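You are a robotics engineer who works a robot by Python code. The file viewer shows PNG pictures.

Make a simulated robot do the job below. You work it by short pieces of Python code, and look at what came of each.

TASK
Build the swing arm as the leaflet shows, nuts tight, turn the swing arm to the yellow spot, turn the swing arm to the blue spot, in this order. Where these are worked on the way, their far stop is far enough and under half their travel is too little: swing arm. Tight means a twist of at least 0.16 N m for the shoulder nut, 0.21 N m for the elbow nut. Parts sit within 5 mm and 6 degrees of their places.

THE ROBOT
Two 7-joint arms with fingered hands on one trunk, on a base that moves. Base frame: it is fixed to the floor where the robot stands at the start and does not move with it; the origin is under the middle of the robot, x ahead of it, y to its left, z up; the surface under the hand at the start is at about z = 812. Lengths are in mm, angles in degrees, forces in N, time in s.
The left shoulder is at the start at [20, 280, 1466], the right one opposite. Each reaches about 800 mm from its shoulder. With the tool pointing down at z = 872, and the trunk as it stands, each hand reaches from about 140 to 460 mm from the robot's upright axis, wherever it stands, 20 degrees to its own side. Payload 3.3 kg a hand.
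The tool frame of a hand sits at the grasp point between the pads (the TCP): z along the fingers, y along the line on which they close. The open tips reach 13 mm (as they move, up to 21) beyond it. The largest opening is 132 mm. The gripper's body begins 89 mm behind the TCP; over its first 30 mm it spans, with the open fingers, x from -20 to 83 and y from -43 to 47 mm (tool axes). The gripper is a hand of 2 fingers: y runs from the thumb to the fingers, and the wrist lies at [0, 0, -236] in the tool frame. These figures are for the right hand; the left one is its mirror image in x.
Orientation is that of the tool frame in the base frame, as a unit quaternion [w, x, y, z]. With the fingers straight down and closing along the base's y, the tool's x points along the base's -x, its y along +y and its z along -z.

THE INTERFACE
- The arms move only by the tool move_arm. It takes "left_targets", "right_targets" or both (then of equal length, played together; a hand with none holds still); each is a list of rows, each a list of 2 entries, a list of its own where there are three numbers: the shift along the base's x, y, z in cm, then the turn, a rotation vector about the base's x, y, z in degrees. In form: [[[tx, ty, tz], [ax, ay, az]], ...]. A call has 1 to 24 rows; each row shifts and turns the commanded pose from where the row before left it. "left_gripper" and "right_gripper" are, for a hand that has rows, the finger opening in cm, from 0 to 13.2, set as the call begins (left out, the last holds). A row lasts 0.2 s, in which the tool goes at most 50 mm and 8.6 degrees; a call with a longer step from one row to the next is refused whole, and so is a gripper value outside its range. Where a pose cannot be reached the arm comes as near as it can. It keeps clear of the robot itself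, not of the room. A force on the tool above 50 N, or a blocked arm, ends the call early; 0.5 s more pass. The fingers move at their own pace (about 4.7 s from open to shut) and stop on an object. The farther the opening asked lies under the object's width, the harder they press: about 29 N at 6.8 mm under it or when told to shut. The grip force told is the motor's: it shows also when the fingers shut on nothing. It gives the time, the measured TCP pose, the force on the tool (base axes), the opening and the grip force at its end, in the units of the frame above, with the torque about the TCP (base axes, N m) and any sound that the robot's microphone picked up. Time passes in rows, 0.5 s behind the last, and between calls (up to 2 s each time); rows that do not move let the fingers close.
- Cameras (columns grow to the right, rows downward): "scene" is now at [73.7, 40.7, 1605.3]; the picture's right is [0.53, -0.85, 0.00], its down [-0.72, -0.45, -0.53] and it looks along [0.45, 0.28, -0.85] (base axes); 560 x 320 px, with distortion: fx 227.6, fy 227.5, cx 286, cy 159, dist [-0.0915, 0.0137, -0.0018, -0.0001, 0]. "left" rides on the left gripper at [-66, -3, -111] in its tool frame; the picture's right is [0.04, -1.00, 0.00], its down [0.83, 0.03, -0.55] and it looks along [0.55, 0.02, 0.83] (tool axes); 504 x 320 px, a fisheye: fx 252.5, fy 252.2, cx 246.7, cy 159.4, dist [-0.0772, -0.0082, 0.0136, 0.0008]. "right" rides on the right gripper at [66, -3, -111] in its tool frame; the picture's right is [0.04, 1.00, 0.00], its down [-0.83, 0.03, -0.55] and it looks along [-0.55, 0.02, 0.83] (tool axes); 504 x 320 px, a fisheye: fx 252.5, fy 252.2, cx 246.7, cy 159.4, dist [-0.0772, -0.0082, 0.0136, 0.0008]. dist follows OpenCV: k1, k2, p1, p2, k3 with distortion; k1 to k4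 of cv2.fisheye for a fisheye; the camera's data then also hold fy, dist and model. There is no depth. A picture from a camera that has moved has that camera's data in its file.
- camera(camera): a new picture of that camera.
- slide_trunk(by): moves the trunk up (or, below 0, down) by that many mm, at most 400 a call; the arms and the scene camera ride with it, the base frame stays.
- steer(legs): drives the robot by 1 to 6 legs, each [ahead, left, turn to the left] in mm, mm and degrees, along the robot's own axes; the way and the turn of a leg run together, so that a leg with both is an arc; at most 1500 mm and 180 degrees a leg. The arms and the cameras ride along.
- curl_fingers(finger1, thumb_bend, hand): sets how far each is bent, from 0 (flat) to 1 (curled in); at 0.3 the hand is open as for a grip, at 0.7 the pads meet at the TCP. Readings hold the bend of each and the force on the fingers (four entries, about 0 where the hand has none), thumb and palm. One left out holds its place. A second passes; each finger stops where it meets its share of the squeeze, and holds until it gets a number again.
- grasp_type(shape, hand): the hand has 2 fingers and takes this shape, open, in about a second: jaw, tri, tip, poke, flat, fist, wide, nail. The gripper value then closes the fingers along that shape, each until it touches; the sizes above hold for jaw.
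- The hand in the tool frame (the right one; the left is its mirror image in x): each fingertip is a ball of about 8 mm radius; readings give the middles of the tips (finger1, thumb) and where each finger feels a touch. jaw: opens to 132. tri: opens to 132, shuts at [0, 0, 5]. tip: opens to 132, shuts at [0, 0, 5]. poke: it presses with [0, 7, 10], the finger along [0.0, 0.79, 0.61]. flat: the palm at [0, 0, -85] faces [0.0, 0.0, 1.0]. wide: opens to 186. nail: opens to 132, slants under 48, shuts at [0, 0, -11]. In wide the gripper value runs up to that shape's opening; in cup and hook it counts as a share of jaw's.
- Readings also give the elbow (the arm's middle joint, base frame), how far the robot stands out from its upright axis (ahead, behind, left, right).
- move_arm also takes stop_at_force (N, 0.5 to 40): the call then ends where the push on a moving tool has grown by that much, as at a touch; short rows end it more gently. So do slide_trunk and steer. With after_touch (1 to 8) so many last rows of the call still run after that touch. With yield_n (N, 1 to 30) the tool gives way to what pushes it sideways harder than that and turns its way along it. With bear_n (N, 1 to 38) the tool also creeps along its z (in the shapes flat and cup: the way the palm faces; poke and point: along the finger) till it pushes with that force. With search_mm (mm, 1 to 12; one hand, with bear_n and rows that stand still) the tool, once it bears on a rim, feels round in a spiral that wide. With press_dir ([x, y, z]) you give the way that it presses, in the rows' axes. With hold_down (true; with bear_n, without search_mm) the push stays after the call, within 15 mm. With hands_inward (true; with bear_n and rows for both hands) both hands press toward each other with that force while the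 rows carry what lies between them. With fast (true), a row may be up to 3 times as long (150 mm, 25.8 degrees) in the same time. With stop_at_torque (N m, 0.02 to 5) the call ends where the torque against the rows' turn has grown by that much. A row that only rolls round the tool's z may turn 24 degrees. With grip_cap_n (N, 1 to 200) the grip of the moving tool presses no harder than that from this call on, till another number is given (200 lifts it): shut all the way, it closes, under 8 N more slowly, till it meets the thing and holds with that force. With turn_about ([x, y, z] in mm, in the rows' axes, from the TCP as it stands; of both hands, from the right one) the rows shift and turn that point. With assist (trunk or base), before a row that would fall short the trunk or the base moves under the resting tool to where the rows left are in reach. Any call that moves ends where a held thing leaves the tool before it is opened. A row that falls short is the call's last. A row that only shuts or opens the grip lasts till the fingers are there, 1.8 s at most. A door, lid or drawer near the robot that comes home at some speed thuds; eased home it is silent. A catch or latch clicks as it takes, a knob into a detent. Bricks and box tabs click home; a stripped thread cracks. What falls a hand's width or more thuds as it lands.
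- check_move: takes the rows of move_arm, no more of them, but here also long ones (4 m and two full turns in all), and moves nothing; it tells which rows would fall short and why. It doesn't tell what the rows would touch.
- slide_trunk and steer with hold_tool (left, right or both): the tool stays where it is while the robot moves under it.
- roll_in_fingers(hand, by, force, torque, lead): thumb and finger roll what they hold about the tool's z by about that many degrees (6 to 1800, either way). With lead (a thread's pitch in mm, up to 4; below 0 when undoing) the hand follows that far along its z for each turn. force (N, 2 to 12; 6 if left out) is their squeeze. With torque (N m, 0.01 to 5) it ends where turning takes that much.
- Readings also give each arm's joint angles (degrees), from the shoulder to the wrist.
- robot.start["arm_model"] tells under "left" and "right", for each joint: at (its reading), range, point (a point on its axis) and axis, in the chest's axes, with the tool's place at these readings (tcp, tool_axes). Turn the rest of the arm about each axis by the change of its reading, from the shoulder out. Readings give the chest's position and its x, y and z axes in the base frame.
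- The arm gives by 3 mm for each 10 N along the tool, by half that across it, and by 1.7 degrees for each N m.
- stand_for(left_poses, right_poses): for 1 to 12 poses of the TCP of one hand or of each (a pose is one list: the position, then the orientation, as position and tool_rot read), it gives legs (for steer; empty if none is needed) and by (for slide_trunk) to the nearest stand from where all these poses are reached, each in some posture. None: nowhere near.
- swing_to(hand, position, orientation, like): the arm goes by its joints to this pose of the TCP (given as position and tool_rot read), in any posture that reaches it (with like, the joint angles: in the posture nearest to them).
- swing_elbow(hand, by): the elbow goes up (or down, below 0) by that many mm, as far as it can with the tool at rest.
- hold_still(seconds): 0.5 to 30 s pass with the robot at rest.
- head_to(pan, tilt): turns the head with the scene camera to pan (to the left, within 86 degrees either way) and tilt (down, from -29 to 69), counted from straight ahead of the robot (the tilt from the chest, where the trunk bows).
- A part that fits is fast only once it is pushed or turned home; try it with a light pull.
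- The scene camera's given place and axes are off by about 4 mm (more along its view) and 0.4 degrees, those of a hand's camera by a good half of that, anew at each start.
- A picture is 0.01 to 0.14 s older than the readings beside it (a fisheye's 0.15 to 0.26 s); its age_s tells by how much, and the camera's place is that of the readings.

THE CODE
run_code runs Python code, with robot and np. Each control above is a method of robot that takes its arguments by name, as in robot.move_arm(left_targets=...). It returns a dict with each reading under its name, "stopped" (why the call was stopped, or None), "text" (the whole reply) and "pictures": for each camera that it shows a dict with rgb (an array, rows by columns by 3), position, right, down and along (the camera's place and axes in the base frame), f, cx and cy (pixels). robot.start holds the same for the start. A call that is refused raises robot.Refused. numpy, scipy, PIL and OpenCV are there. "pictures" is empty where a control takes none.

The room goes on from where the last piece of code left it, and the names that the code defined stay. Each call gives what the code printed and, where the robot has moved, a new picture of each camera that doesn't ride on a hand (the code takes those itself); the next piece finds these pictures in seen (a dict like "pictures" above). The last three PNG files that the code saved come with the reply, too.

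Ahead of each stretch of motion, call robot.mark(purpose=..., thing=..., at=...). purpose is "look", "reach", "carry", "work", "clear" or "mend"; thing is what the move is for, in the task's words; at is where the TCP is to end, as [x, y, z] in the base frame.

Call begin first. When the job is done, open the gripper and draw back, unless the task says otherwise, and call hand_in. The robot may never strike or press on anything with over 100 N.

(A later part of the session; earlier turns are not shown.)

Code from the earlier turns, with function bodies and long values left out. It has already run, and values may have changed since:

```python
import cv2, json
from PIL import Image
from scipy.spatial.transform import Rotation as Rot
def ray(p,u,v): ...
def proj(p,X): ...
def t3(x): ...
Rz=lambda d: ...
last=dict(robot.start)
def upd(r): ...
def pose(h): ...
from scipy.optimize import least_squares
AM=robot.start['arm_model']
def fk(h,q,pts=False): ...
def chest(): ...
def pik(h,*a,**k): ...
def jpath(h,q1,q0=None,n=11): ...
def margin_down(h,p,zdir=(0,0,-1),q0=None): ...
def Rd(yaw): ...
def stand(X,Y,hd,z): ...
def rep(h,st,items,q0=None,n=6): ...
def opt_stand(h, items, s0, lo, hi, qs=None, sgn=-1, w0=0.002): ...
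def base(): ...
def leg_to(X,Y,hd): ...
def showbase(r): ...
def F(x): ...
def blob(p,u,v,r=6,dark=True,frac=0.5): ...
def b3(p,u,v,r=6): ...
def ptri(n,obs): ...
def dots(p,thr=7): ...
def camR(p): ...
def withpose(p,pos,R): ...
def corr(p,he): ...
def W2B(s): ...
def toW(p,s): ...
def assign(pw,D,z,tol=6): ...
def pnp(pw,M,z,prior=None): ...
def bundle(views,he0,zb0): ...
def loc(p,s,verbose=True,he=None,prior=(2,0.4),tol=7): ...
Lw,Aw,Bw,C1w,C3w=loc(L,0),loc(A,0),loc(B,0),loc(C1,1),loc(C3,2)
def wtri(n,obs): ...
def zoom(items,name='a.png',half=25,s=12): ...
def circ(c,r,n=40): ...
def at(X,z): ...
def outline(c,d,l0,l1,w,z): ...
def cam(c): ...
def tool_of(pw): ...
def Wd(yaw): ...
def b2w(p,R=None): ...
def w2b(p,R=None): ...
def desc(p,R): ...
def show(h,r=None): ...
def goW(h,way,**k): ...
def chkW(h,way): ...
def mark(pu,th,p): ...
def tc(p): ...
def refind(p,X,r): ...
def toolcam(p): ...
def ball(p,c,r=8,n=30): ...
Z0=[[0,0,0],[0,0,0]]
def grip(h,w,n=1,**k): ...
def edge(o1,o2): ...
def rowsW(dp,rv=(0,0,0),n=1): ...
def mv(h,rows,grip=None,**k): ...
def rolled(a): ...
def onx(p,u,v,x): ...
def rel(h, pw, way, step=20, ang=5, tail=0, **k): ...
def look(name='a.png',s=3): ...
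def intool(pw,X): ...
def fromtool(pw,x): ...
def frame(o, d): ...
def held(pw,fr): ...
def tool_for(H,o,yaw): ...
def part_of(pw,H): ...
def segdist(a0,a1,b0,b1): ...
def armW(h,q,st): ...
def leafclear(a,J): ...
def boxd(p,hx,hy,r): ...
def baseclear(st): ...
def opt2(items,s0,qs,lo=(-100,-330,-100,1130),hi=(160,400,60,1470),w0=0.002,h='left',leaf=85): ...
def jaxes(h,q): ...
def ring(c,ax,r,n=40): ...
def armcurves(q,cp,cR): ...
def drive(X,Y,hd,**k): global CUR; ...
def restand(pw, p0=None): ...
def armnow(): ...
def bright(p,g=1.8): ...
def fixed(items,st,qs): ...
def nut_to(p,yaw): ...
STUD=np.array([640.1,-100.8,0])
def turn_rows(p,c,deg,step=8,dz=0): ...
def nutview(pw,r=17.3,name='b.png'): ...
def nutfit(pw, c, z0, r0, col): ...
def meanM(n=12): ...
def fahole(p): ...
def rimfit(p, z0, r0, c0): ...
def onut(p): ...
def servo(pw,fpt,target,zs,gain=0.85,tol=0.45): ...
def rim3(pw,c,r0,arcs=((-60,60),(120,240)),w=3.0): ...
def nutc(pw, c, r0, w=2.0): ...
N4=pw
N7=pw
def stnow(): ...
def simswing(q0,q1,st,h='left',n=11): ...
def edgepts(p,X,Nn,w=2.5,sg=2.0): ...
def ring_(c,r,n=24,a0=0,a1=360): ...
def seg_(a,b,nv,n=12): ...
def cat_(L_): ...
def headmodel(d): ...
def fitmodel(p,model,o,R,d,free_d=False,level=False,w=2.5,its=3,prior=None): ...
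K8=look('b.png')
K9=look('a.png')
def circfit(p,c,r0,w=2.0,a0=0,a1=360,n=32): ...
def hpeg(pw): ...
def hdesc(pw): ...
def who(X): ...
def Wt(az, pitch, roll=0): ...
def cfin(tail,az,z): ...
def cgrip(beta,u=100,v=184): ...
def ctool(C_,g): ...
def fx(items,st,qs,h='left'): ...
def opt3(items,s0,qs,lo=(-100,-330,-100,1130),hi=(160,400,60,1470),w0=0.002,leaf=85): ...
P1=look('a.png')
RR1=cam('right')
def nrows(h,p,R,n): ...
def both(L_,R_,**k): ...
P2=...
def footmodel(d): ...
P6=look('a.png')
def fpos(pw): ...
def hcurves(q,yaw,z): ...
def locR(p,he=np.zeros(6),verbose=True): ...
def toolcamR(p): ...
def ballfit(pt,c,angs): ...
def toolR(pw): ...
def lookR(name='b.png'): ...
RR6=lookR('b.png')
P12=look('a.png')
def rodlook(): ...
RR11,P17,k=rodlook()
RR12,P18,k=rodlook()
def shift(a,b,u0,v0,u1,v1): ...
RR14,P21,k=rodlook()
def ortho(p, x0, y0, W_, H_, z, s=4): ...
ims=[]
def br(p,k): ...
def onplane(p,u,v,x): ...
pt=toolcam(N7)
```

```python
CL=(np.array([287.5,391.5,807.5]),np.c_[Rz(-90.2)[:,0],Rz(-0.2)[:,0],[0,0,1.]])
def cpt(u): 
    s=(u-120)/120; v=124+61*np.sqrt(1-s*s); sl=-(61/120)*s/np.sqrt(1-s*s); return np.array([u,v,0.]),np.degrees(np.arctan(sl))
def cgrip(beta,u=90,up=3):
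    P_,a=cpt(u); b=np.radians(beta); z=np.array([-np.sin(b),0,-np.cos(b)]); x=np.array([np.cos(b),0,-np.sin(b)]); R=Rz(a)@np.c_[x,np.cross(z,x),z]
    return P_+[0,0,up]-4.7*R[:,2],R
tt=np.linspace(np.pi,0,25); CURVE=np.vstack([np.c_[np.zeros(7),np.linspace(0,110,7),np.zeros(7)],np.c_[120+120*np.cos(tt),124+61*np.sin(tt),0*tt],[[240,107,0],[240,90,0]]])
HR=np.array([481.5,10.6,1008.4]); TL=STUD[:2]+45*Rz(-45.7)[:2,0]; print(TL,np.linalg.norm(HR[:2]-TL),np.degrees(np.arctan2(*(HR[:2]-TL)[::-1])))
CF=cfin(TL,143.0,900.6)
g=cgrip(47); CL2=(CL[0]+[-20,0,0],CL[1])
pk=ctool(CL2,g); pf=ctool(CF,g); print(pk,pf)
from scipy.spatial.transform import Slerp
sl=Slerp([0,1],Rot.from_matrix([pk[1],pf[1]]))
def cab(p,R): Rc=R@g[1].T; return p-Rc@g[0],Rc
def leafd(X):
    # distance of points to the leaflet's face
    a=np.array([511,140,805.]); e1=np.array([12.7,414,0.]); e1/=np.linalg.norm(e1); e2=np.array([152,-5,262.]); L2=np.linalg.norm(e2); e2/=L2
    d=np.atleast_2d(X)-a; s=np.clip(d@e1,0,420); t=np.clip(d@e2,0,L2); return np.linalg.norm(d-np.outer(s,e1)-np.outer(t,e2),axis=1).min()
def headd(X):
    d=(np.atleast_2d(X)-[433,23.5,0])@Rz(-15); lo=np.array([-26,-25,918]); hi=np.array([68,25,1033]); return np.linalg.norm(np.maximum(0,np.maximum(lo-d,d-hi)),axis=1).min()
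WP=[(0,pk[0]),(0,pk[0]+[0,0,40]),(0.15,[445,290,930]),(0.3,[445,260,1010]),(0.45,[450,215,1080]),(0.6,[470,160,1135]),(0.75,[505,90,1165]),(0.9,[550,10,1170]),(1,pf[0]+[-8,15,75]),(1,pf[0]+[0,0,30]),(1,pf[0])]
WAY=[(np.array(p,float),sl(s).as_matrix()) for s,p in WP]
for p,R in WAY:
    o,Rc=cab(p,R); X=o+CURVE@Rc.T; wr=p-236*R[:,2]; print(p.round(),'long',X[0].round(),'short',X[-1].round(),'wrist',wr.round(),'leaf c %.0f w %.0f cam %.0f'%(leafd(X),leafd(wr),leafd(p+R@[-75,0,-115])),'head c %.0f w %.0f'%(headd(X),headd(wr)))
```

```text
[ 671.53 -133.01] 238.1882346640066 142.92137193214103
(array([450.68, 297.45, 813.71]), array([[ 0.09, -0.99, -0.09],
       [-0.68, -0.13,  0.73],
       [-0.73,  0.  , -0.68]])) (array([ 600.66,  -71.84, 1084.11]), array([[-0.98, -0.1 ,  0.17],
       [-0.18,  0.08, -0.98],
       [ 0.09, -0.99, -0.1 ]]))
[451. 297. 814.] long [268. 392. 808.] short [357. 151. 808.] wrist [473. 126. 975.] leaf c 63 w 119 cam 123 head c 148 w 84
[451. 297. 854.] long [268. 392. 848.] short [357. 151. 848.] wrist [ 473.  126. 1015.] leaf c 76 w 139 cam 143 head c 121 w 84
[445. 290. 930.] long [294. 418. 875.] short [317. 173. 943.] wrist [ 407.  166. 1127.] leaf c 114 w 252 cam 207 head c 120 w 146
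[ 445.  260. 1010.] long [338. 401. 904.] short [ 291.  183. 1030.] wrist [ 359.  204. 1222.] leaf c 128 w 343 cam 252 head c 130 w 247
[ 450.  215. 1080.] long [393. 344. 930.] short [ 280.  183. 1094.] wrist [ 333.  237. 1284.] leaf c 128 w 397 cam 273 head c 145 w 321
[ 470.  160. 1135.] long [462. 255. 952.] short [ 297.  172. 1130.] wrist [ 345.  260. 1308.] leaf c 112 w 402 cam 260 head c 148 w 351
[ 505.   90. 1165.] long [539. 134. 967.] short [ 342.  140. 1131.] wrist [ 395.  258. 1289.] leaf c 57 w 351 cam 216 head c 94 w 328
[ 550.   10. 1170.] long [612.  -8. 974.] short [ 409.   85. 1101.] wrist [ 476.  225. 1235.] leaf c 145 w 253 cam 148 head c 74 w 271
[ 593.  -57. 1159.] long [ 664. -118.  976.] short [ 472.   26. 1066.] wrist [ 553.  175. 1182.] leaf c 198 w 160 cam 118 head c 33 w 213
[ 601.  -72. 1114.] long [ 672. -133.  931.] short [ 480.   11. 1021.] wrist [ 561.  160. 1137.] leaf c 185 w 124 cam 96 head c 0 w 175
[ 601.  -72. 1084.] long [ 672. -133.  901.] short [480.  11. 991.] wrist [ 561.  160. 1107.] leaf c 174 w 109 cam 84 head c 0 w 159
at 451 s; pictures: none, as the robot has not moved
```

```python
def optpath(way,s0,qs,extra=[],qe=[],lo=(-100,-330,-100,1200),hi=(160,400,60,1470),w0=0.001,leaf=105,wc=0.012,h='left',nfev=80):
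    P_=way+extra; n=len(P_); s0=np.array(s0,float); rg=AM[h]['rg']
    def f(v):
        st=v[:4]; lc,cc=baseclear(st); e=[w0*(st-s0)*[1,1,5,1],[max(0,45-lc),max(0,25-cc)]]; Q_=v[4:].reshape(n,7)
        for i,(p,R) in enumerate(P_):
            q=Q_[i]; a,B_,J=armW(h,q,st); m=np.minimum(q-rg[:,0],rg[:,1]-q)
            e+=[0.3*(a-p),np.degrees(Rot.from_matrix(B_@R.T).as_rotvec()),4*np.exp(-m/12),0.1*np.maximum(0,leaf-leafclear(a,J)),wc*(q-Q_[i-1])*(0<i<len(way))]
        return np.concatenate(e)
    S_=np.zeros((6+24*n,4+7*n)); S_[:,:4]=1
    for i in range(n): S_[6+24*i:30+24*i,4+7*max(i-1,0):11+7*i]=1
    v0=np.concatenate([np.clip(s0,np.array(lo)+1e-4,np.array(hi)-1e-4)]+[np.clip(np.array(q,float),rg[:,0]+.1,rg[:,1]-.1) for q in list(qs)+list(qe)])
    from scipy.optimize._numdiff import approx_derivative,group_columns
    gr=group_columns(S_)
    r=least_squares(f,v0,jac=lambda v:approx_derivative(f,v,method='2-point',sparsity=(S_,gr)).toarray(),bounds=(np.concatenate([lo]+[rg[:,0]]*n),np.concatenate([hi]+[rg[:,1]]*n)),max_nfev=nfev,x_scale=np.concatenate([[5,5,1,5],np.ones(7*n)]))
    print('stand',r.x[:4].round(),'cost %.2f'%r.cost,np.round(baseclear(r.x[:4])))
    for i,(p,R) in enumerate(P_):
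        q=r.x[4+7*i:11+7*i]; a,B_,J=armW(h,q,r.x[:4]); print(' ',i,q.round(),'err %.1f'%np.linalg.norm(a-p),'m %.0f'%np.min(np.minimum(q-rg[:,0],rg[:,1]-q)),'elbow',J[3].round(),'j5',J[4].round(),'leaf',leafclear(a,J).round())
    return r.x
qa=np.array([19,12,-39,40,-2,-75,-119.]); qb=np.array([40,15,-25,40,-60,40,150.])
ss=[s for s,_ in WP]
xa=optpath(WAY,(50,0,-30,1400),[qa+(qb-qa)*s for s in ss])
qc=np.array([50,40,-100,60,40,50,-100.])
xb=optpath(WAY,(50,0,-30,1400),[qa+(qc-qa)*s for s in ss])
```

```text
stand [  31. -243.  -14. 1453.] cost 571.42 [105. 101.]
  0 [  27.   23.  -39.   14.   -0.  -51. -140.] err 25.6 m 12 elbow [ 277.   83. 1221.] j5 [ 390.  124. 1061.] leaf [416. 270. 232. 232.]
  1 [  30.   24.  -38.   16.   -1.  -59. -141.] err 8.0 m 14 elbow [ 287.   86. 1229.] j5 [ 411.  123. 1077.] leaf [410. 249. 205. 205.]
  2 [   6.   53.  -24.   76.  -46.  -63. -106.] err 0.1 m 38 elbow [ 209.  230. 1273.] j5 [ 386.  202. 1185.] leaf [497. 299. 260. 239.]
  3 [  1.  84. -39. 104. -38. -35. -87.] err 0.0 m 40 elbow [ 203.  296. 1409.] j5 [ 347.  227. 1289.] leaf [573. 385. 340. 248.]
  4 [ -6. 107. -50. 114.  -3. -12. -91.] err 0.2 m 30 elbow [ 204.  293. 1515.] j5 [ 305.  257. 1346.] leaf [641. 454. 394. 266.]
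  5 [  40.   -8.   84.  116.    1. -115.   79.] err 24.7 m 0 elbow [ 296.  -38. 1235.] j5 [ 337.  154. 1273.] leaf [437. 384. 384. 251.]
  6 [  43.   42.  118.    2.  -84. -114.  150.] err 47.6 m 0 elbow [ 285.  201. 1301.] j5 [ 427.  290. 1191.] leaf [443. 268. 265. 184.]
  7 [  46.   32.  120.    2.  -82. -111.  142.] err 18.2 m 0 elbow [ 308.  155. 1283.] j5 [ 462.  210. 1167.] leaf [413. 223. 218. 169.]
  8 [ 60.  36. -66.  12. -78.  73. 172.] err 11.6 m 0 elbow [ 365.  115. 1339.] j5 [ 535.  183. 1260.] leaf [402. 231. 183. 169.]
  9 [ 54.  33. -55.  12. -73.  63. 172.] err 19.2 m 0 elbow [ 358.  107. 1319.] j5 [ 522.  171. 1225.] leaf [395. 210. 169. 157.]
  10 [ 51.  32. -52.  12. -70.  61. 172.] err 24.2 m 0 elbow [ 351.  105. 1307.] j5 [ 510.  168. 1204.] leaf [392. 203. 167. 155.]
stand [ 122. -276.   -2. 1406.] cost 2.21 [92. 25.]
  0 [  28.   26.  -51.   29.  -10.  -65. -132.] err 0.3 m 27 elbow [ 296.  103. 1178.] j5 [ 428.  131. 1031.] leaf [382. 235. 209. 209.]
  1 [  24.   35.  -44.   51.  -22.  -77. -124.] err 0.0 m 38 elbow [ 271.  148. 1188.] j5 [ 431.  149. 1068.] leaf [407. 229. 195. 195.]
  2 [  -2.   47.   -5.   91.  -55.  -73. -118.] err 0.2 m 29 elbow [ 177.  211. 1208.] j5 [ 374.  209. 1173.] leaf [504. 306. 261. 239.]
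  3 [-16.  86. -12. 114. -48. -35. -90.] err 0.3 m 30 elbow [ 176.  289. 1376.] j5 [ 345.  227. 1288.] leaf [577. 386. 341. 248.]
  4 [  4. 111. -49. 121. -12.  -7. -96.] err 0.1 m 23 elbow [ 169.  279. 1493.] j5 [ 301.  252. 1346.] leaf [627. 456. 394. 266.]
  5 [  19.  110.  -57.  117.   -9.   17. -103.] err 0.0 m 27 elbow [ 145.  281. 1488.] j5 [ 299.  271. 1362.] leaf [630. 468. 399. 268.]
  6 [  35.   96.  -61.  107.  -16.   34. -111.] err 0.0 m 37 elbow [ 164.  292. 1422.] j5 [ 344.  273. 1336.] leaf [613. 418. 348. 240.]
  7 [  52.   75.  -74.   90.  -16.   49. -118.] err 0.0 m 54 elbow [ 240.  272. 1353.] j5 [ 423.  245. 1277.] leaf [510. 318. 250. 192.]
  8 [  58.   55.  -84.   68.   -7.   64. -118.] err 0.0 m 51 elbow [ 318.  216. 1309.] j5 [ 495.  193. 1219.] leaf [420. 225. 157. 147.]
  9 [  55.   47.  -87.   57.    0.   67. -117.] err 0.0 m 48 elbow [ 335.  186. 1283.] j5 [ 502.  174. 1174.] leaf [391. 191. 121. 114.]
  10 [  52.   42.  -88.   48.    4.   71. -117.] err 0.5 m 44 elbow [ 340.  166. 1264.] j5 [ 501.  169. 1145.] leaf [376. 178. 108. 101.]
at 451 s; pictures: none, as the robot has not moved
```

```python
def knob(a,z=1026.): return np.array(at(STUD[:2]+241.3*Rz(a)[:2,0],z))
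ex=[(knob(148.5),Wd(148.5+180)),(knob(180),Wd(0)),(knob(212),Wd(32))]
qe=[[70,50,-110,110,-50,-15,0],[70,20,-110,110,-60,-15,50],[75,0,-110,90,-65,-15,90]]
Qb=xb[4:].reshape(-1,7)
xc=optpath(WAY,(100,-200,-10,1400),Qb,ex,qe,w0=0.004,hi=(112,400,60,1470))
s7=tuple(xc[:4])
fx([('view',np.array([470,-260,1100.]),Wd(240))],s7,[last['right_joint angles']],'right')
```

```text
stand [  98. -296.   -4. 1387.] cost 3.25 [65. 46.]
  0 [  31.   29.  -51.   28.  -17.  -63. -128.] err 0.3 m 26 elbow [ 294.   93. 1173.] j5 [ 432.  131. 1033.] leaf [384. 231. 209. 209.]
  1 [  34.   38.  -54.   43.  -44.  -69. -104.] err 0.0 m 40 elbow [ 293.  130. 1196.] j5 [ 454.  149. 1079.] leaf [389. 207. 195. 195.]
  2 [ 42.  68. -72.  88. -61. -48. -77.] err 0.2 m 23 elbow [ 245.  232. 1295.] j5 [ 412.  184. 1196.] leaf [475. 280. 261. 239.]
  3 [ 47.  91. -74. 110. -47. -29. -90.] err 0.0 m 34 elbow [ 171.  269. 1381.] j5 [ 342.  220. 1290.] leaf [583. 389. 340. 248.]
  4 [  53.  105.  -76.  116.  -36.   -3. -101.] err 0.0 m 28 elbow [ 116.  269. 1424.] j5 [ 299.  247. 1345.] leaf [632. 458. 394. 266.]
  5 [  57.  106.  -75.  111.  -32.   21. -108.] err 0.0 m 33 elbow [ 110.  269. 1425.] j5 [ 300.  266. 1363.] leaf [633. 468. 399. 268.]
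  6 [  59.   96.  -76.  101.  -25.   38. -112.] err 0.0 m 43 elbow [ 152.  271. 1397.] j5 [ 343.  267. 1337.] leaf [608. 419. 348. 240.]
  7 [  59.   77.  -79.   85.  -17.   54. -116.] err 0.0 m 56 elbow [ 234.  250. 1345.] j5 [ 421.  239. 1276.] leaf [511. 319. 250. 192.]
  8 [  60.   56.  -82.   62.  -11.   69. -118.] err 0.0 m 46 elbow [ 311.  193. 1300.] j5 [ 495.  187. 1220.] leaf [420. 226. 157. 147.]
  9 [  57.   48.  -84.   51.   -6.   72. -120.] err 0.0 m 43 elbow [ 328.  163. 1273.] j5 [ 503.  168. 1177.] leaf [391. 192. 121. 114.]
  10 [  54.   43.  -85.   42.   -3.   76. -120.] err 0.5 m 39 elbow [ 335.  143. 1255.] j5 [ 502.  163. 1148.] leaf [376. 178. 108. 101.]
  11 [ 103.   52. -125.  117.  -65.   -3.   34.] err 0.1 m 19 elbow [ 342.  180. 1419.] j5 [ 438.   27. 1333.] leaf [475. 364. 319. 255.]
  12 [ 102.   27. -123.  124.  -61.   -6.   96.] err 0.2 m 20 elbow [ 406.   73. 1431.] j5 [ 406. -102. 1333.] leaf [448. 431. 404. 356.]
  13 [ 101.    2. -120.  100.  -59.    6.  132.] err 0.0 m 25 elbow [ 420.  -53. 1431.] j5 [ 428. -227. 1333.] leaf [476. 476. 472. 431.]
stand [  98. -296.   -4. 1387.] cost 79.89 [65. 46.]
  view [ 101.  -23. -105.   58.  -75.   18.   19.] err 5.8 m 0 elbow [ 358. -458. 1430.] j5 [ 438. -277. 1403.] leaf [760. 578. 533. 466.]
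at 451 s; pictures: none, as the robot has not moved
```

```python
restand(P21); st=stnow(); s7=(106,-282,-2,1400)
def back(p,R):
    Q_=Rz(st[2]-s7[2]); return np.array([st[0],st[1],st[3]])+Q_@(np.array(p,float)-[s7[0],s7[1],s7[3]]),Q_@R
def segrows(h,way,ns):
    p0,Ra=pose(h); rows=[]
    for (p,R),n in zip(way,ns):
        p1,Rb=w2b(p,R); rv=np.degrees(Rot.from_matrix(Rb@Ra.T).as_rotvec()); rows+=[[F((p1-p0)/n/10),F(rv/n)]]*n; print('  seg',round(np.linalg.norm(p1-p0)/n,1),round(np.linalg.norm(rv)/n,1)); p0,Ra=p1,Rb
    return rows
prek=back(pk[0]+[-5,5,75],pk[1]); print(prek[0])
Lw_=[([335,230,1030],Wt(-85,52)),([280,420,1035],Wt(-150,85)),([230,590,1005],Wt(-212,70)),prek]
Lr=segrows('left',Lw_,[6,9,8,6])
rv_=back([440,-325,1100],Wd(240)); print(rv_[0])
Rr_=segrows('right',[([433,21,1085],Wd(184.5)),rv_],[6,23])
chkW('left',Lw_); print(robot.check_move(left_targets=Lr[:24],right_targets=Rr_[:24])['text']); chkW('right',[rv_])
```

```text
ST 6 [ 2.33 -1.82 -0.02]
[193.   687.48 957.81]
  seg 24.3 8.0
  seg 22.0 8.0
  seg 22.5 8.0
  seg 19.1 6.6
[ 416.86  101.29 1169.1 ]
  seg 10.0 0.0
  seg 5.1 3.3
every row is in reach
left fingertips at the last pose, as now bent (base frame): [[-108.0, 683.0, 955.0], [-65.0, 735.0, 955.0]]
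every row is in reach
left fingertips at the last pose, as now bent (base frame): [[-35.0, 612.0, 992.0], [-18.0, 677.0, 994.0]]
right fingertips at the last pose, as now bent (base frame): [[329.0, 240.0, 1147.0], [388.0, 237.0, 1148.0]]
every row is in reach
right fingertips at the last pose, as now bent (base frame): [[320.0, 247.0, 1165.0], [377.0, 262.0, 1165.0]]
at 451 s; pictures: scene
```

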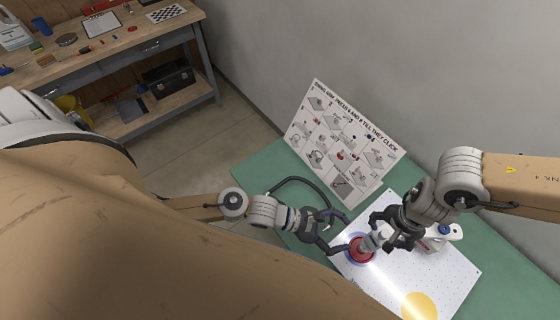

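```python
mark('reach','cable',pk[0])
r=both(Lr[:24],Rr_[:24],left_gripper=6.0)
if not r['stopped']:
    r=both(Lr[24:]+[Z0],Rr_[24:]+[Z0],right_gripper=11); armnow()
    RR15=lookR('b.png'); Q0=look('a.png')
```

```text
left t 456.7 stop: None | W [223.05 602.94 997.3 ] yaw -36.21 tiltxy [-18.73  14.73] F [-0.15  0.17  1.  ] M [-0.02 -0.02  0.  ] w 59.9 gf 0.0 J [80.6, 43.0, -125.8, 74.9, -69.9, -5.9, -19.6] tips [[0.5, 38.6, 4.7], [0.6, -38.2, 4.0]]
   + ["left joints allow a turn about the tool's z of: [160.0, -200.0]", "right joints allow a turn about the tool's z of: [120.0, -120.0]", 'stops so far: 1, the hardest at 52 N']
right t 456.7 stop: None | W [ 420.22   82.5  1150.8 ] yaw -115.37 tiltxy [ 0.08 -0.21] F [-0.09  0.04  0.4 ] M [0.   0.01 0.02] w 40.4 gf 0.1 J [110.7, -5.8, -119.0, 99.8, -56.3, 15.3, 59.4] tips [[-0.6, 29.4, 5.0], [0.4, -30.7, 4.8]]
   + ["left joints allow a turn about the tool's z of: [160.0, -200.0]", "right joints allow a turn about the tool's z of: [120.0, -120.0]", 'stops so far: 1, the hardest at 52 N']
left t 458.3 stop: None | W [195.56 687.8  954.9 ] yaw -61.15 tiltxy [-21.01  39.38] F [ 0.68 -0.18 -0.4 ] M [-0.04 -0.02  0.  ] w 59.9 gf 0.1 J [63.3, 30.9, -128.6, 50.4, -67.4, -23.9, -42.6] tips [[0.5, 38.6, 4.7], [0.6, -38.2, 4.0]]
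   + ["left joints allow a turn about the tool's z of: [140.0, -360.0]", "right joints allow a turn about the tool's z of: [140.0, -80.0]", 'stops so far: 1, the hardest at 52 N']
right t 458.3 stop: None | W [ 417.53  100.88 1170.4 ] yaw -98.40 tiltxy [ 0.17 -0.3 ] F [-0.18  0.08  0.3 ] M [-0.01  0.04  0.02] w 108.3 gf 0.0 J [114.4, -9.1, -119.0, 96.6, -54.9, 20.1, 43.6] tips [[0.2, 62.8, 4.8], [0.1, -64.5, 5.3]]
   + ["left joints allow a turn about the tool's z of: [140.0, -360.0]", "right joints allow a turn about the tool's z of: [140.0, -80.0]", 'stops so far: 1, the hardest at 52 N']
shoulder [  21.  288. 1467.] elbow [ 191.  486. 1334.] j5 [ 312.  514. 1177.] j6 [ 277.  533. 1119.] leaf [547. 373. 373. 396.]
dots 33 rms 0.13 dpos [-1.    0.1   1.84] drotW [ 0.19  0.02 -0.03] sd [1.42 1.86 1.12 0.25 0.15 0.09]
seenR W [ 416.97  102.67 1171.21] yaw -98.60 tiltxy [ 0.13 -0.12]
few dots 0
seen W [195.06 687.13 954.77] yaw -61.33 tiltxy [-20.88  39.4 ]
at 458 s; pictures: scene, b.png, a.png
```

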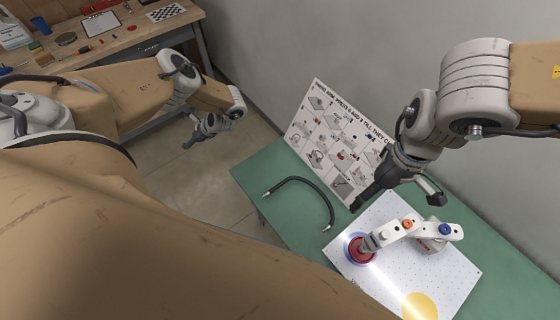

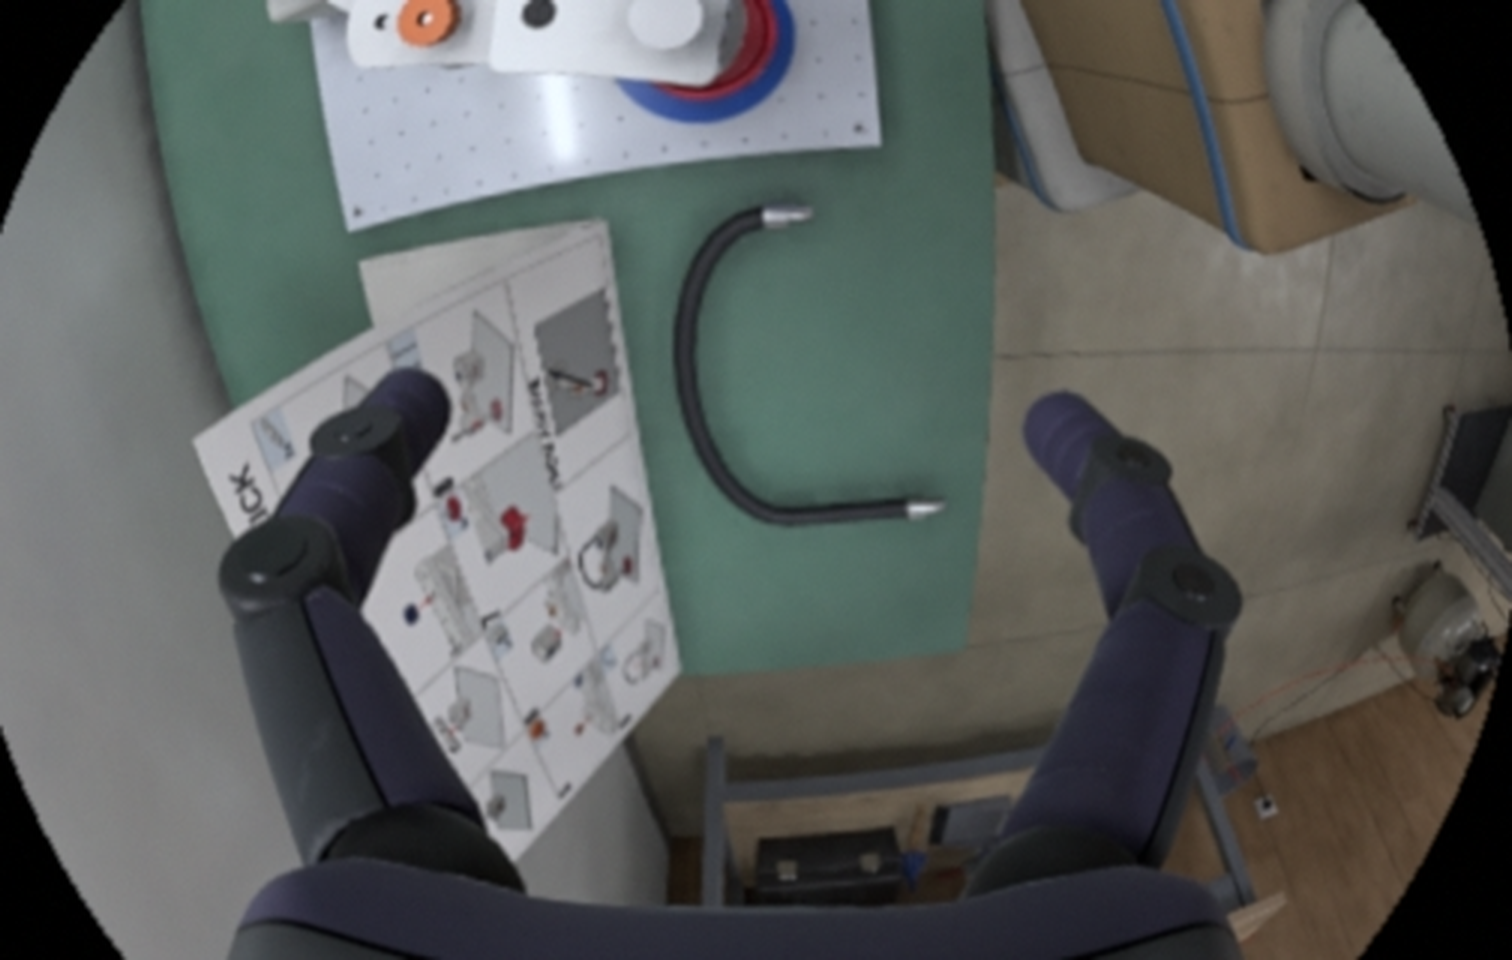

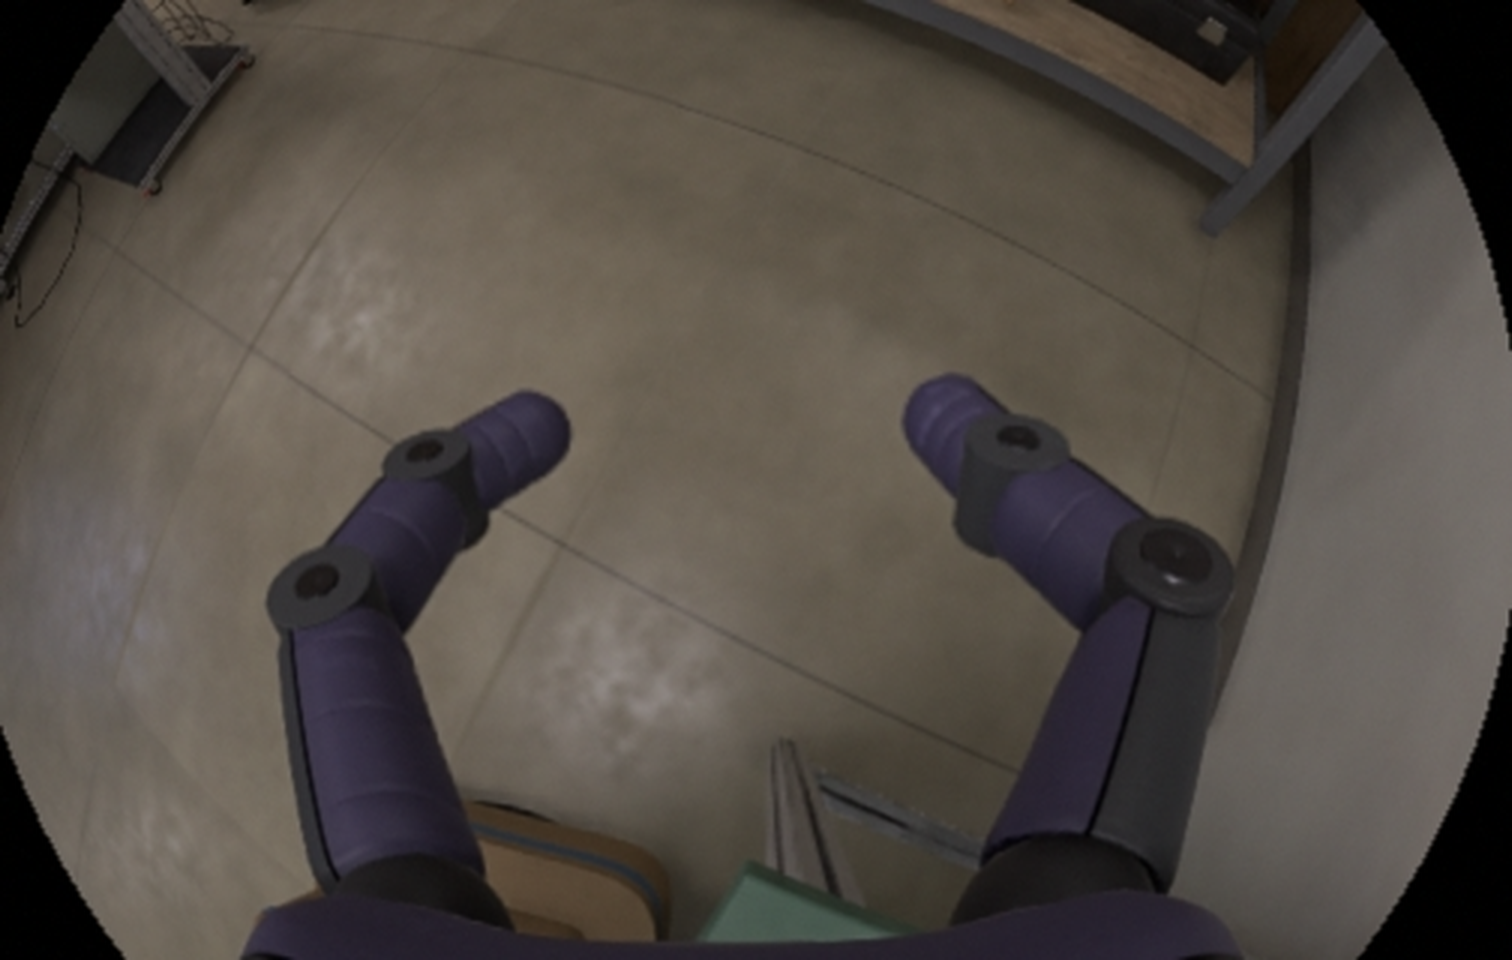

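```python
r=drive(*s7[:3]); armnow(); show('right')
Q1=look('a.png'); RR16=lookR('b.png')
```

```text
stand 7 [ 111.78 -279.3     0.  ] -2.3796698841958603 chest z 1466.6 None stands out [433.0, 301.0, 621.0, 338.0]
left t 460.8 stop: None | W [447.62 303.75 957.  ] yaw -82.72 tiltxy [-5.41 46.37] F [-0.25  0.43 -0.2 ] M [ 0.05 -0.    0.01] w 59.9 gf 0.1 J [63.4, 31.0, -128.5, 50.7, -67.5, -24.1, -42.4] tips [[0.5, 38.6, 4.7], [0.6, -38.2, 4.0]]
   + ['stops so far: 1, the hardest at 52 N']
shoulder [ 140.   -2. 1468.] elbow [ 371.  119. 1335.] j5 [ 494.   99. 1179.] j6 [ 469.  130. 1120.] leaf [394. 203. 197. 197.]
right t 460.8 stop: None | W [ 438.61 -324.14 1169.8 ] yaw -120.16 tiltxy [ 0.15 -0.07] F [ 0.1 -0.8  0.2] M [ 0.02  0.01 -0.03] w 108.3 gf 0.1 J [114.4, -9.0, -119.0, 96.7, -54.9, 20.1, 43.6] tips [[0.2, 62.8, 4.8], [0.1, -64.5, 5.3]]
   + ['stops so far: 1, the hardest at 52 N']
few dots 0
seen W [448.57 302.08 957.21] yaw -83.04 tiltxy [-5.53 46.25]
dots 71 rms 0.17 dpos [0.84 3.01 0.77] drotW [0.05 0.17 0.01] sd [0.82 0.93 0.22 0.1  0.08 0.04]
seenR W [ 440.13 -320.13 1170.7 ] yaw -120.28 tiltxy [-0.05 -0.23]
at 461 s; pictures: scene, a.png, b.png
```

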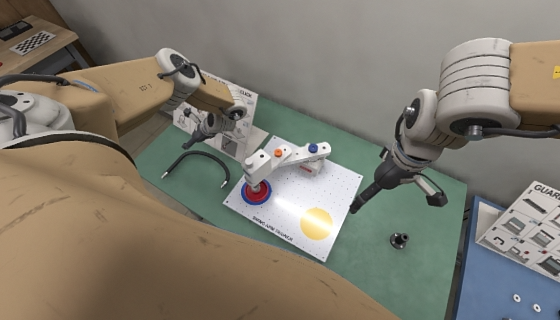

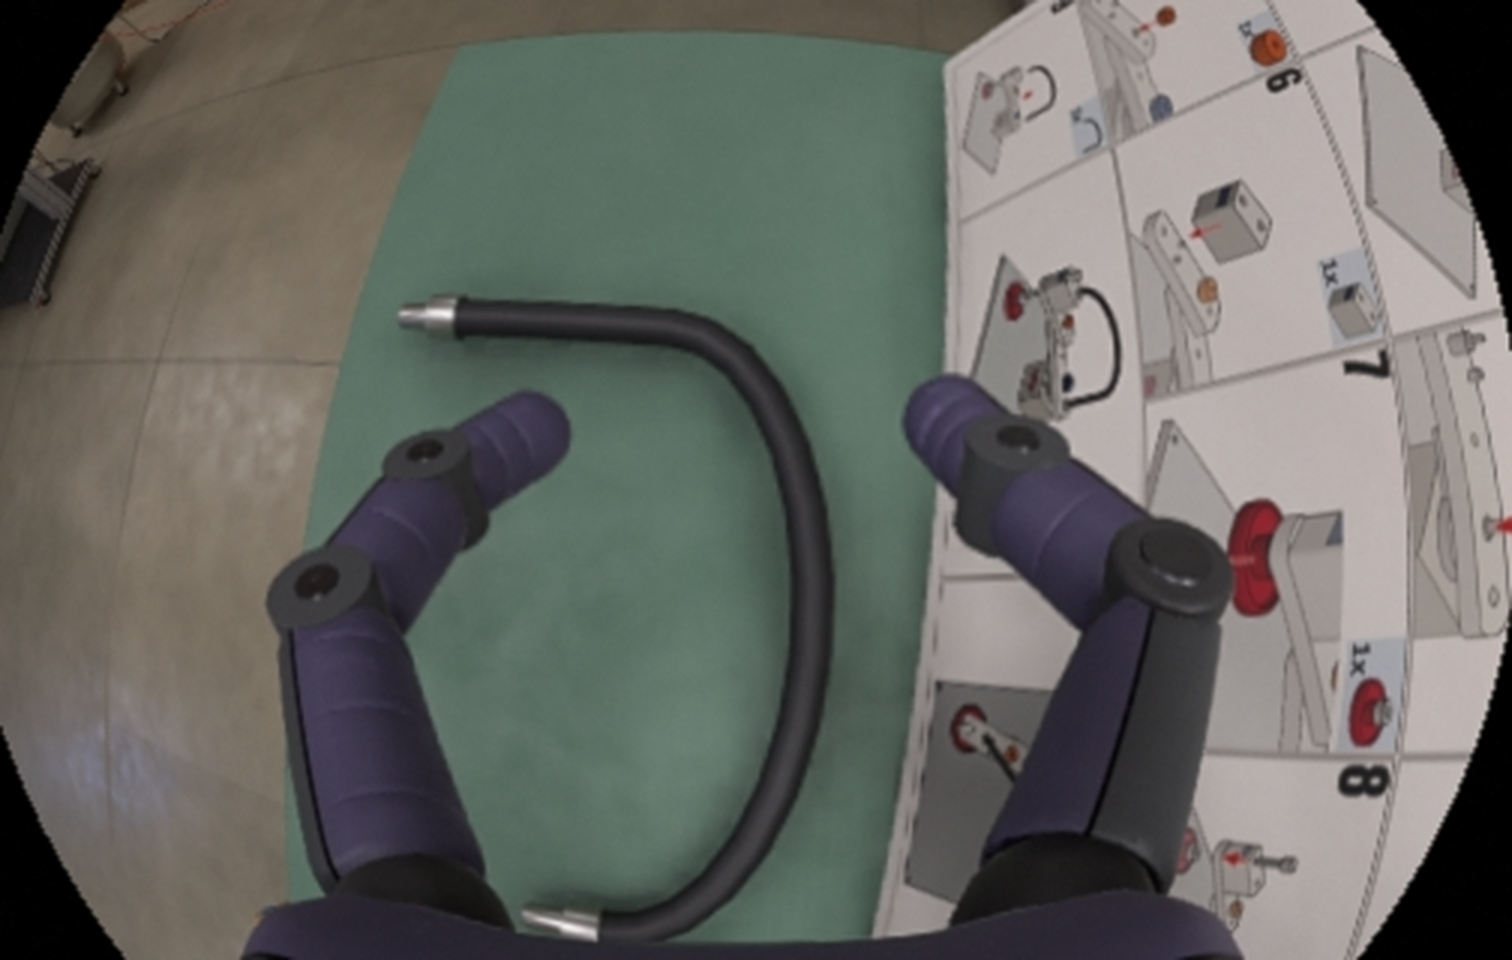

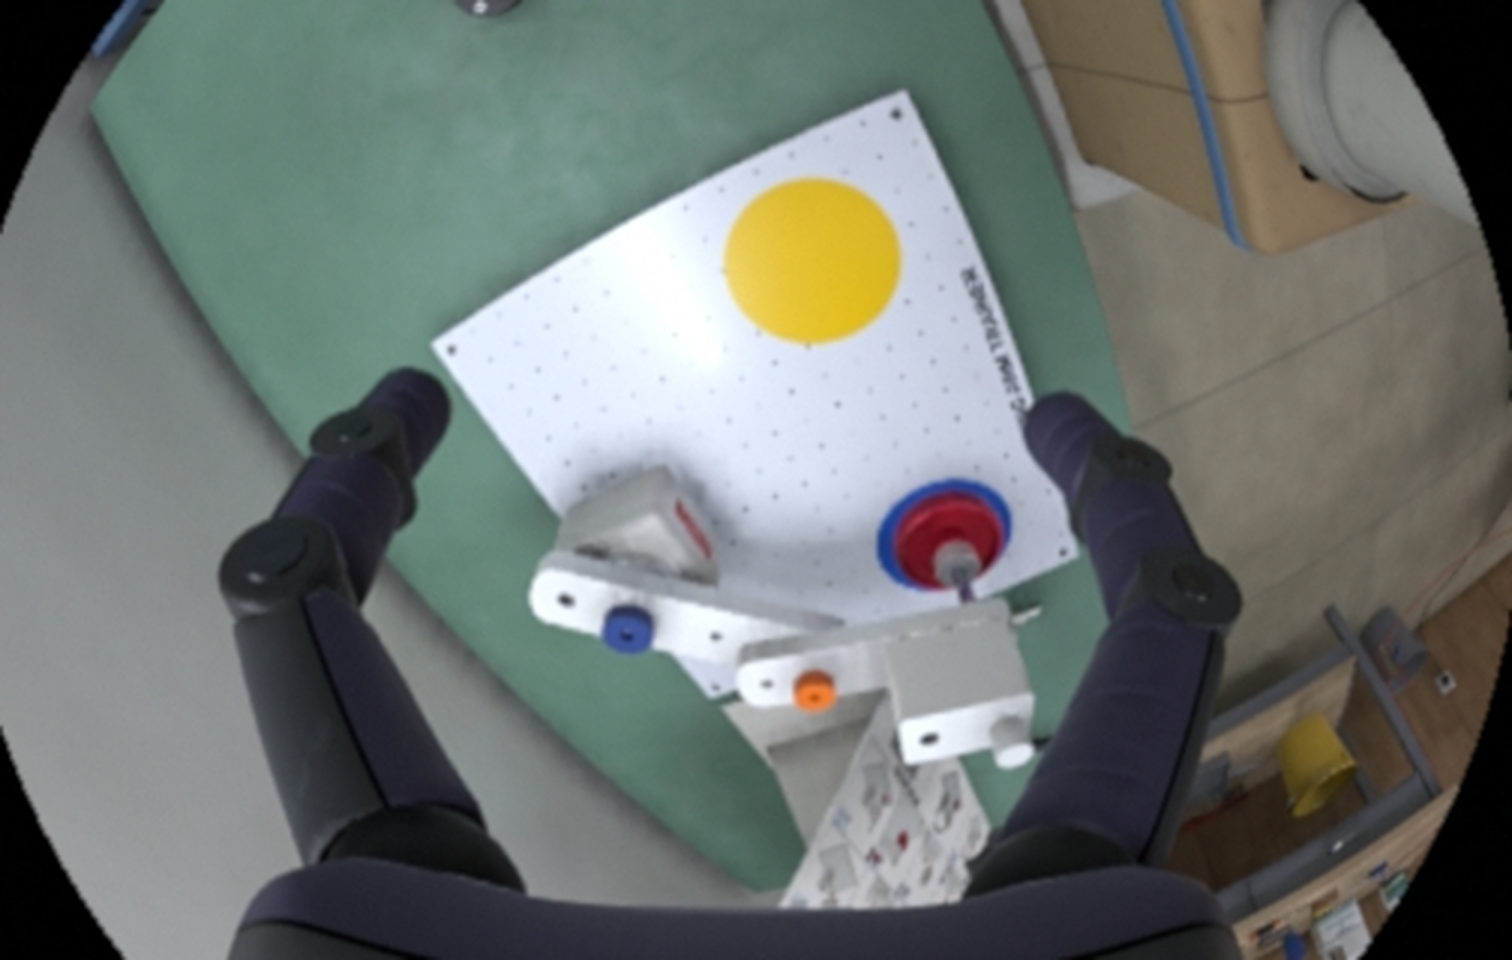

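```python
def curve(d,n=40):
    W_,v0,b_=d; t=np.linspace(np.pi,0,n+2)[1:-1]
    X=np.vstack([np.c_[np.zeros(14),np.r_[6,11,22,28,np.linspace(40,v0-6,10)],np.zeros(14)],np.c_[W_/2*(1+np.cos(t)),v0+b_*np.sin(t),0*t],np.c_[np.full(4,W_),[118,112,101,96],np.zeros(4)]])
    T_=np.vstack([np.tile([0,1.,0],(14,1)),np.c_[W_/2*np.sin(t),-b_*np.cos(t),0*t],np.tile([0,-1.,0],(4,1))]); T_/=np.linalg.norm(T_,axis=1)[:,None]
    return X,T_,np.r_[5,5,8.5,8.5,np.full(10+n,7.),8.5,8.5,5,5]
def tubeobs(p,o,R,d,w=3,skip=None):
    X,T_,rad=curve(d); X=o+X@R.T; T_=T_@R.T; V=X-p['position']; V/=np.linalg.norm(V,axis=1)[:,None]; Nn=np.cross(T_,V); Nn/=np.linalg.norm(Nn,axis=1)[:,None]
    a=edgepts(p,X+rad[:,None]*Nn,Nn,w); b=edgepts(p,X-rad[:,None]*Nn,Nn,w); wd=np.linalg.norm(proj(p,X+rad[:,None]*Nn)-proj(p,X-rad[:,None]*Nn),axis=1); c=proj(p,X)
    ok=(np.abs(np.linalg.norm(a[:,:2]-b[:,:2],axis=1)/wd-1)<0.16)&(np.minimum(a[:,2],b[:,2])>0.8)&(c[:,0]>6)&(c[:,0]<498)&(c[:,1]>4)&(c[:,1]<306)&(V@p['along']>0.4)
    return np.nonzero(ok)[0],((a+b)/2)[ok,:2]
def tubefit(ps,o,R,d,planar=False,free_d=False,w=3,its=3,pin=None,pr=1e-3):
    o=np.array(o,float); d=np.array(d,float); G_=cpt(90)[0]
    for it in range(its):
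        OB=[tubeobs(p,o,R,d,w if it==0 else min(w,3)) for p in ps]
        def un(v):
            m=np.array([1,1,0,0,0,1.] if planar else [1]*6); R2_=Rot.from_rotvec(np.radians(v[3:6]*m[3:])).as_matrix()@R
            return o+R@G_+v[:3]*m[:3]-R2_@G_,R2_,(d+v[6:] if free_d else d)
        def f(v):
            o2,R2_,d2=un(v); X,T_,_=curve(d2); es=[]
            for p,(ix,uv) in zip(ps,OB):
                if len(ix)==0: continue
                a=proj(p,o2+X[ix]@R2_.T); t=proj(p,o2+(X[ix]+0.1*T_[ix])@R2_.T)-a; t/=np.linalg.norm(t,axis=1)[:,None]; e=uv-a; es.append(e[:,0]*t[:,1]-e[:,1]*t[:,0])
            if pin is not None: es.append(0.4*(o2+R2_@G_-pin))
            return np.r_[np.concatenate(es),v*pr]
        r=least_squares(f,np.zeros(9 if free_d else 6),loss='soft_l1',f_scale=0.3); o,R,d=un(r.x)
    print('cable o',o.round(1),'u',R[:,0].round(3),'v',R[:,1].round(3),'d',d.round(1),'n',[len(i) for i,_ in OB],'med %.2f'%np.median(np.abs(r.fun)))
    return o,R,d
def drawc(p,o,R,d,name):
    im=cv2.resize(p['rgb'],None,fx=3,fy=3,interpolation=cv2.INTER_CUBIC); X,_,_=curve(d); X=np.vstack([[0,0,0],X,[d[0],90,0]]); X=o+X@R.T; X=X[((X-p['position'])@p['along'])>0]
    for u,v in proj(p,X): cv2.circle(im,(int(u*3+1.5),int(v*3+1.5)),2,(255,0,0),-1)
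    for u,v in tubeobs(p,o,R,d)[1]: cv2.circle(im,(int(u*3+1.5),int(v*3+1.5)),2,(255,255,0),-1)
    Image.fromarray(im).save(name)
o_,R_,CD=tubefit([Q1],*CL,[239,124,61],True,True,w=5)
tubefit([RR15],*CL,[239,124,61],True,True,w=5); tubefit([P1],*CL,[239,124,61],True,True,w=5)
drawc(Q1,o_,R_,CD,'c.png')
r=upd(robot.slide_trunk(by=-70)); show('left',r); armnow()
Q2=look('a.png'); RR17=lookR('b.png')
o_,R_,_=tubefit([Q2],o_,R_,CD,True)
```

```text
cable o [280.3 390.  807.5] u [-0.01 -1.    0.  ] v [ 1.   -0.01  0.  ] d [243.9 126.4  67.8] n [40] med 0.07
cable o [141.  390.4 807.5] u [ 0.01 -1.    0.  ] v [1.   0.01 0.  ] d [239.3 265.9  66.4] n [41] med 0.05
cable o [287.4 390.1 807.5] u [ 0.01 -1.    0.  ] v [1.   0.01 0.  ] d [239.4 120.7  65.2] n [39] med 0.08
left t 462.2 stop: None | W [447.75 304.56 885.5 ] yaw -82.64 tiltxy [-5.54 46.31] F [0.48 0.88 0.7 ] M [ 0.03 -0.03 -0.02] w 59.9 gf 0.1 J [58.7, 34.8, -111.8, 49.1, -70.7, -35.4, -50.7] tips [[0.5, 38.6, 4.7], [0.6, -38.2, 4.0]]
   + ['stops so far: 1, the hardest at 52 N']
shoulder [ 140.   -2. 1398.] elbow [ 357.  134. 1257.] j5 [ 496.  114. 1114.] j6 [ 468.  131. 1052.] leaf [357. 172. 172. 193.]
few dots 0
seen W [447.15 303.97 887.42] yaw -82.82 tiltxy [-5.58 46.27]
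dots 93 rms 0.19 dpos [1.84 1.66 2.24] drotW [0.22 0.29 0.  ] sd [0.55 0.53 0.16 0.07 0.07 0.03]
seenR W [ 440.95 -320.95 1100.87] yaw -120.24 tiltxy [-0.2  -0.05]
cable o [278.5 391.9 807.5] u [ 0. -1.  0.] v [1. 0. 0.] d [243.9 126.4  67.8] n [36] med 0.12
at 462 s; pictures: scene, c.png, a.png, b.png
```

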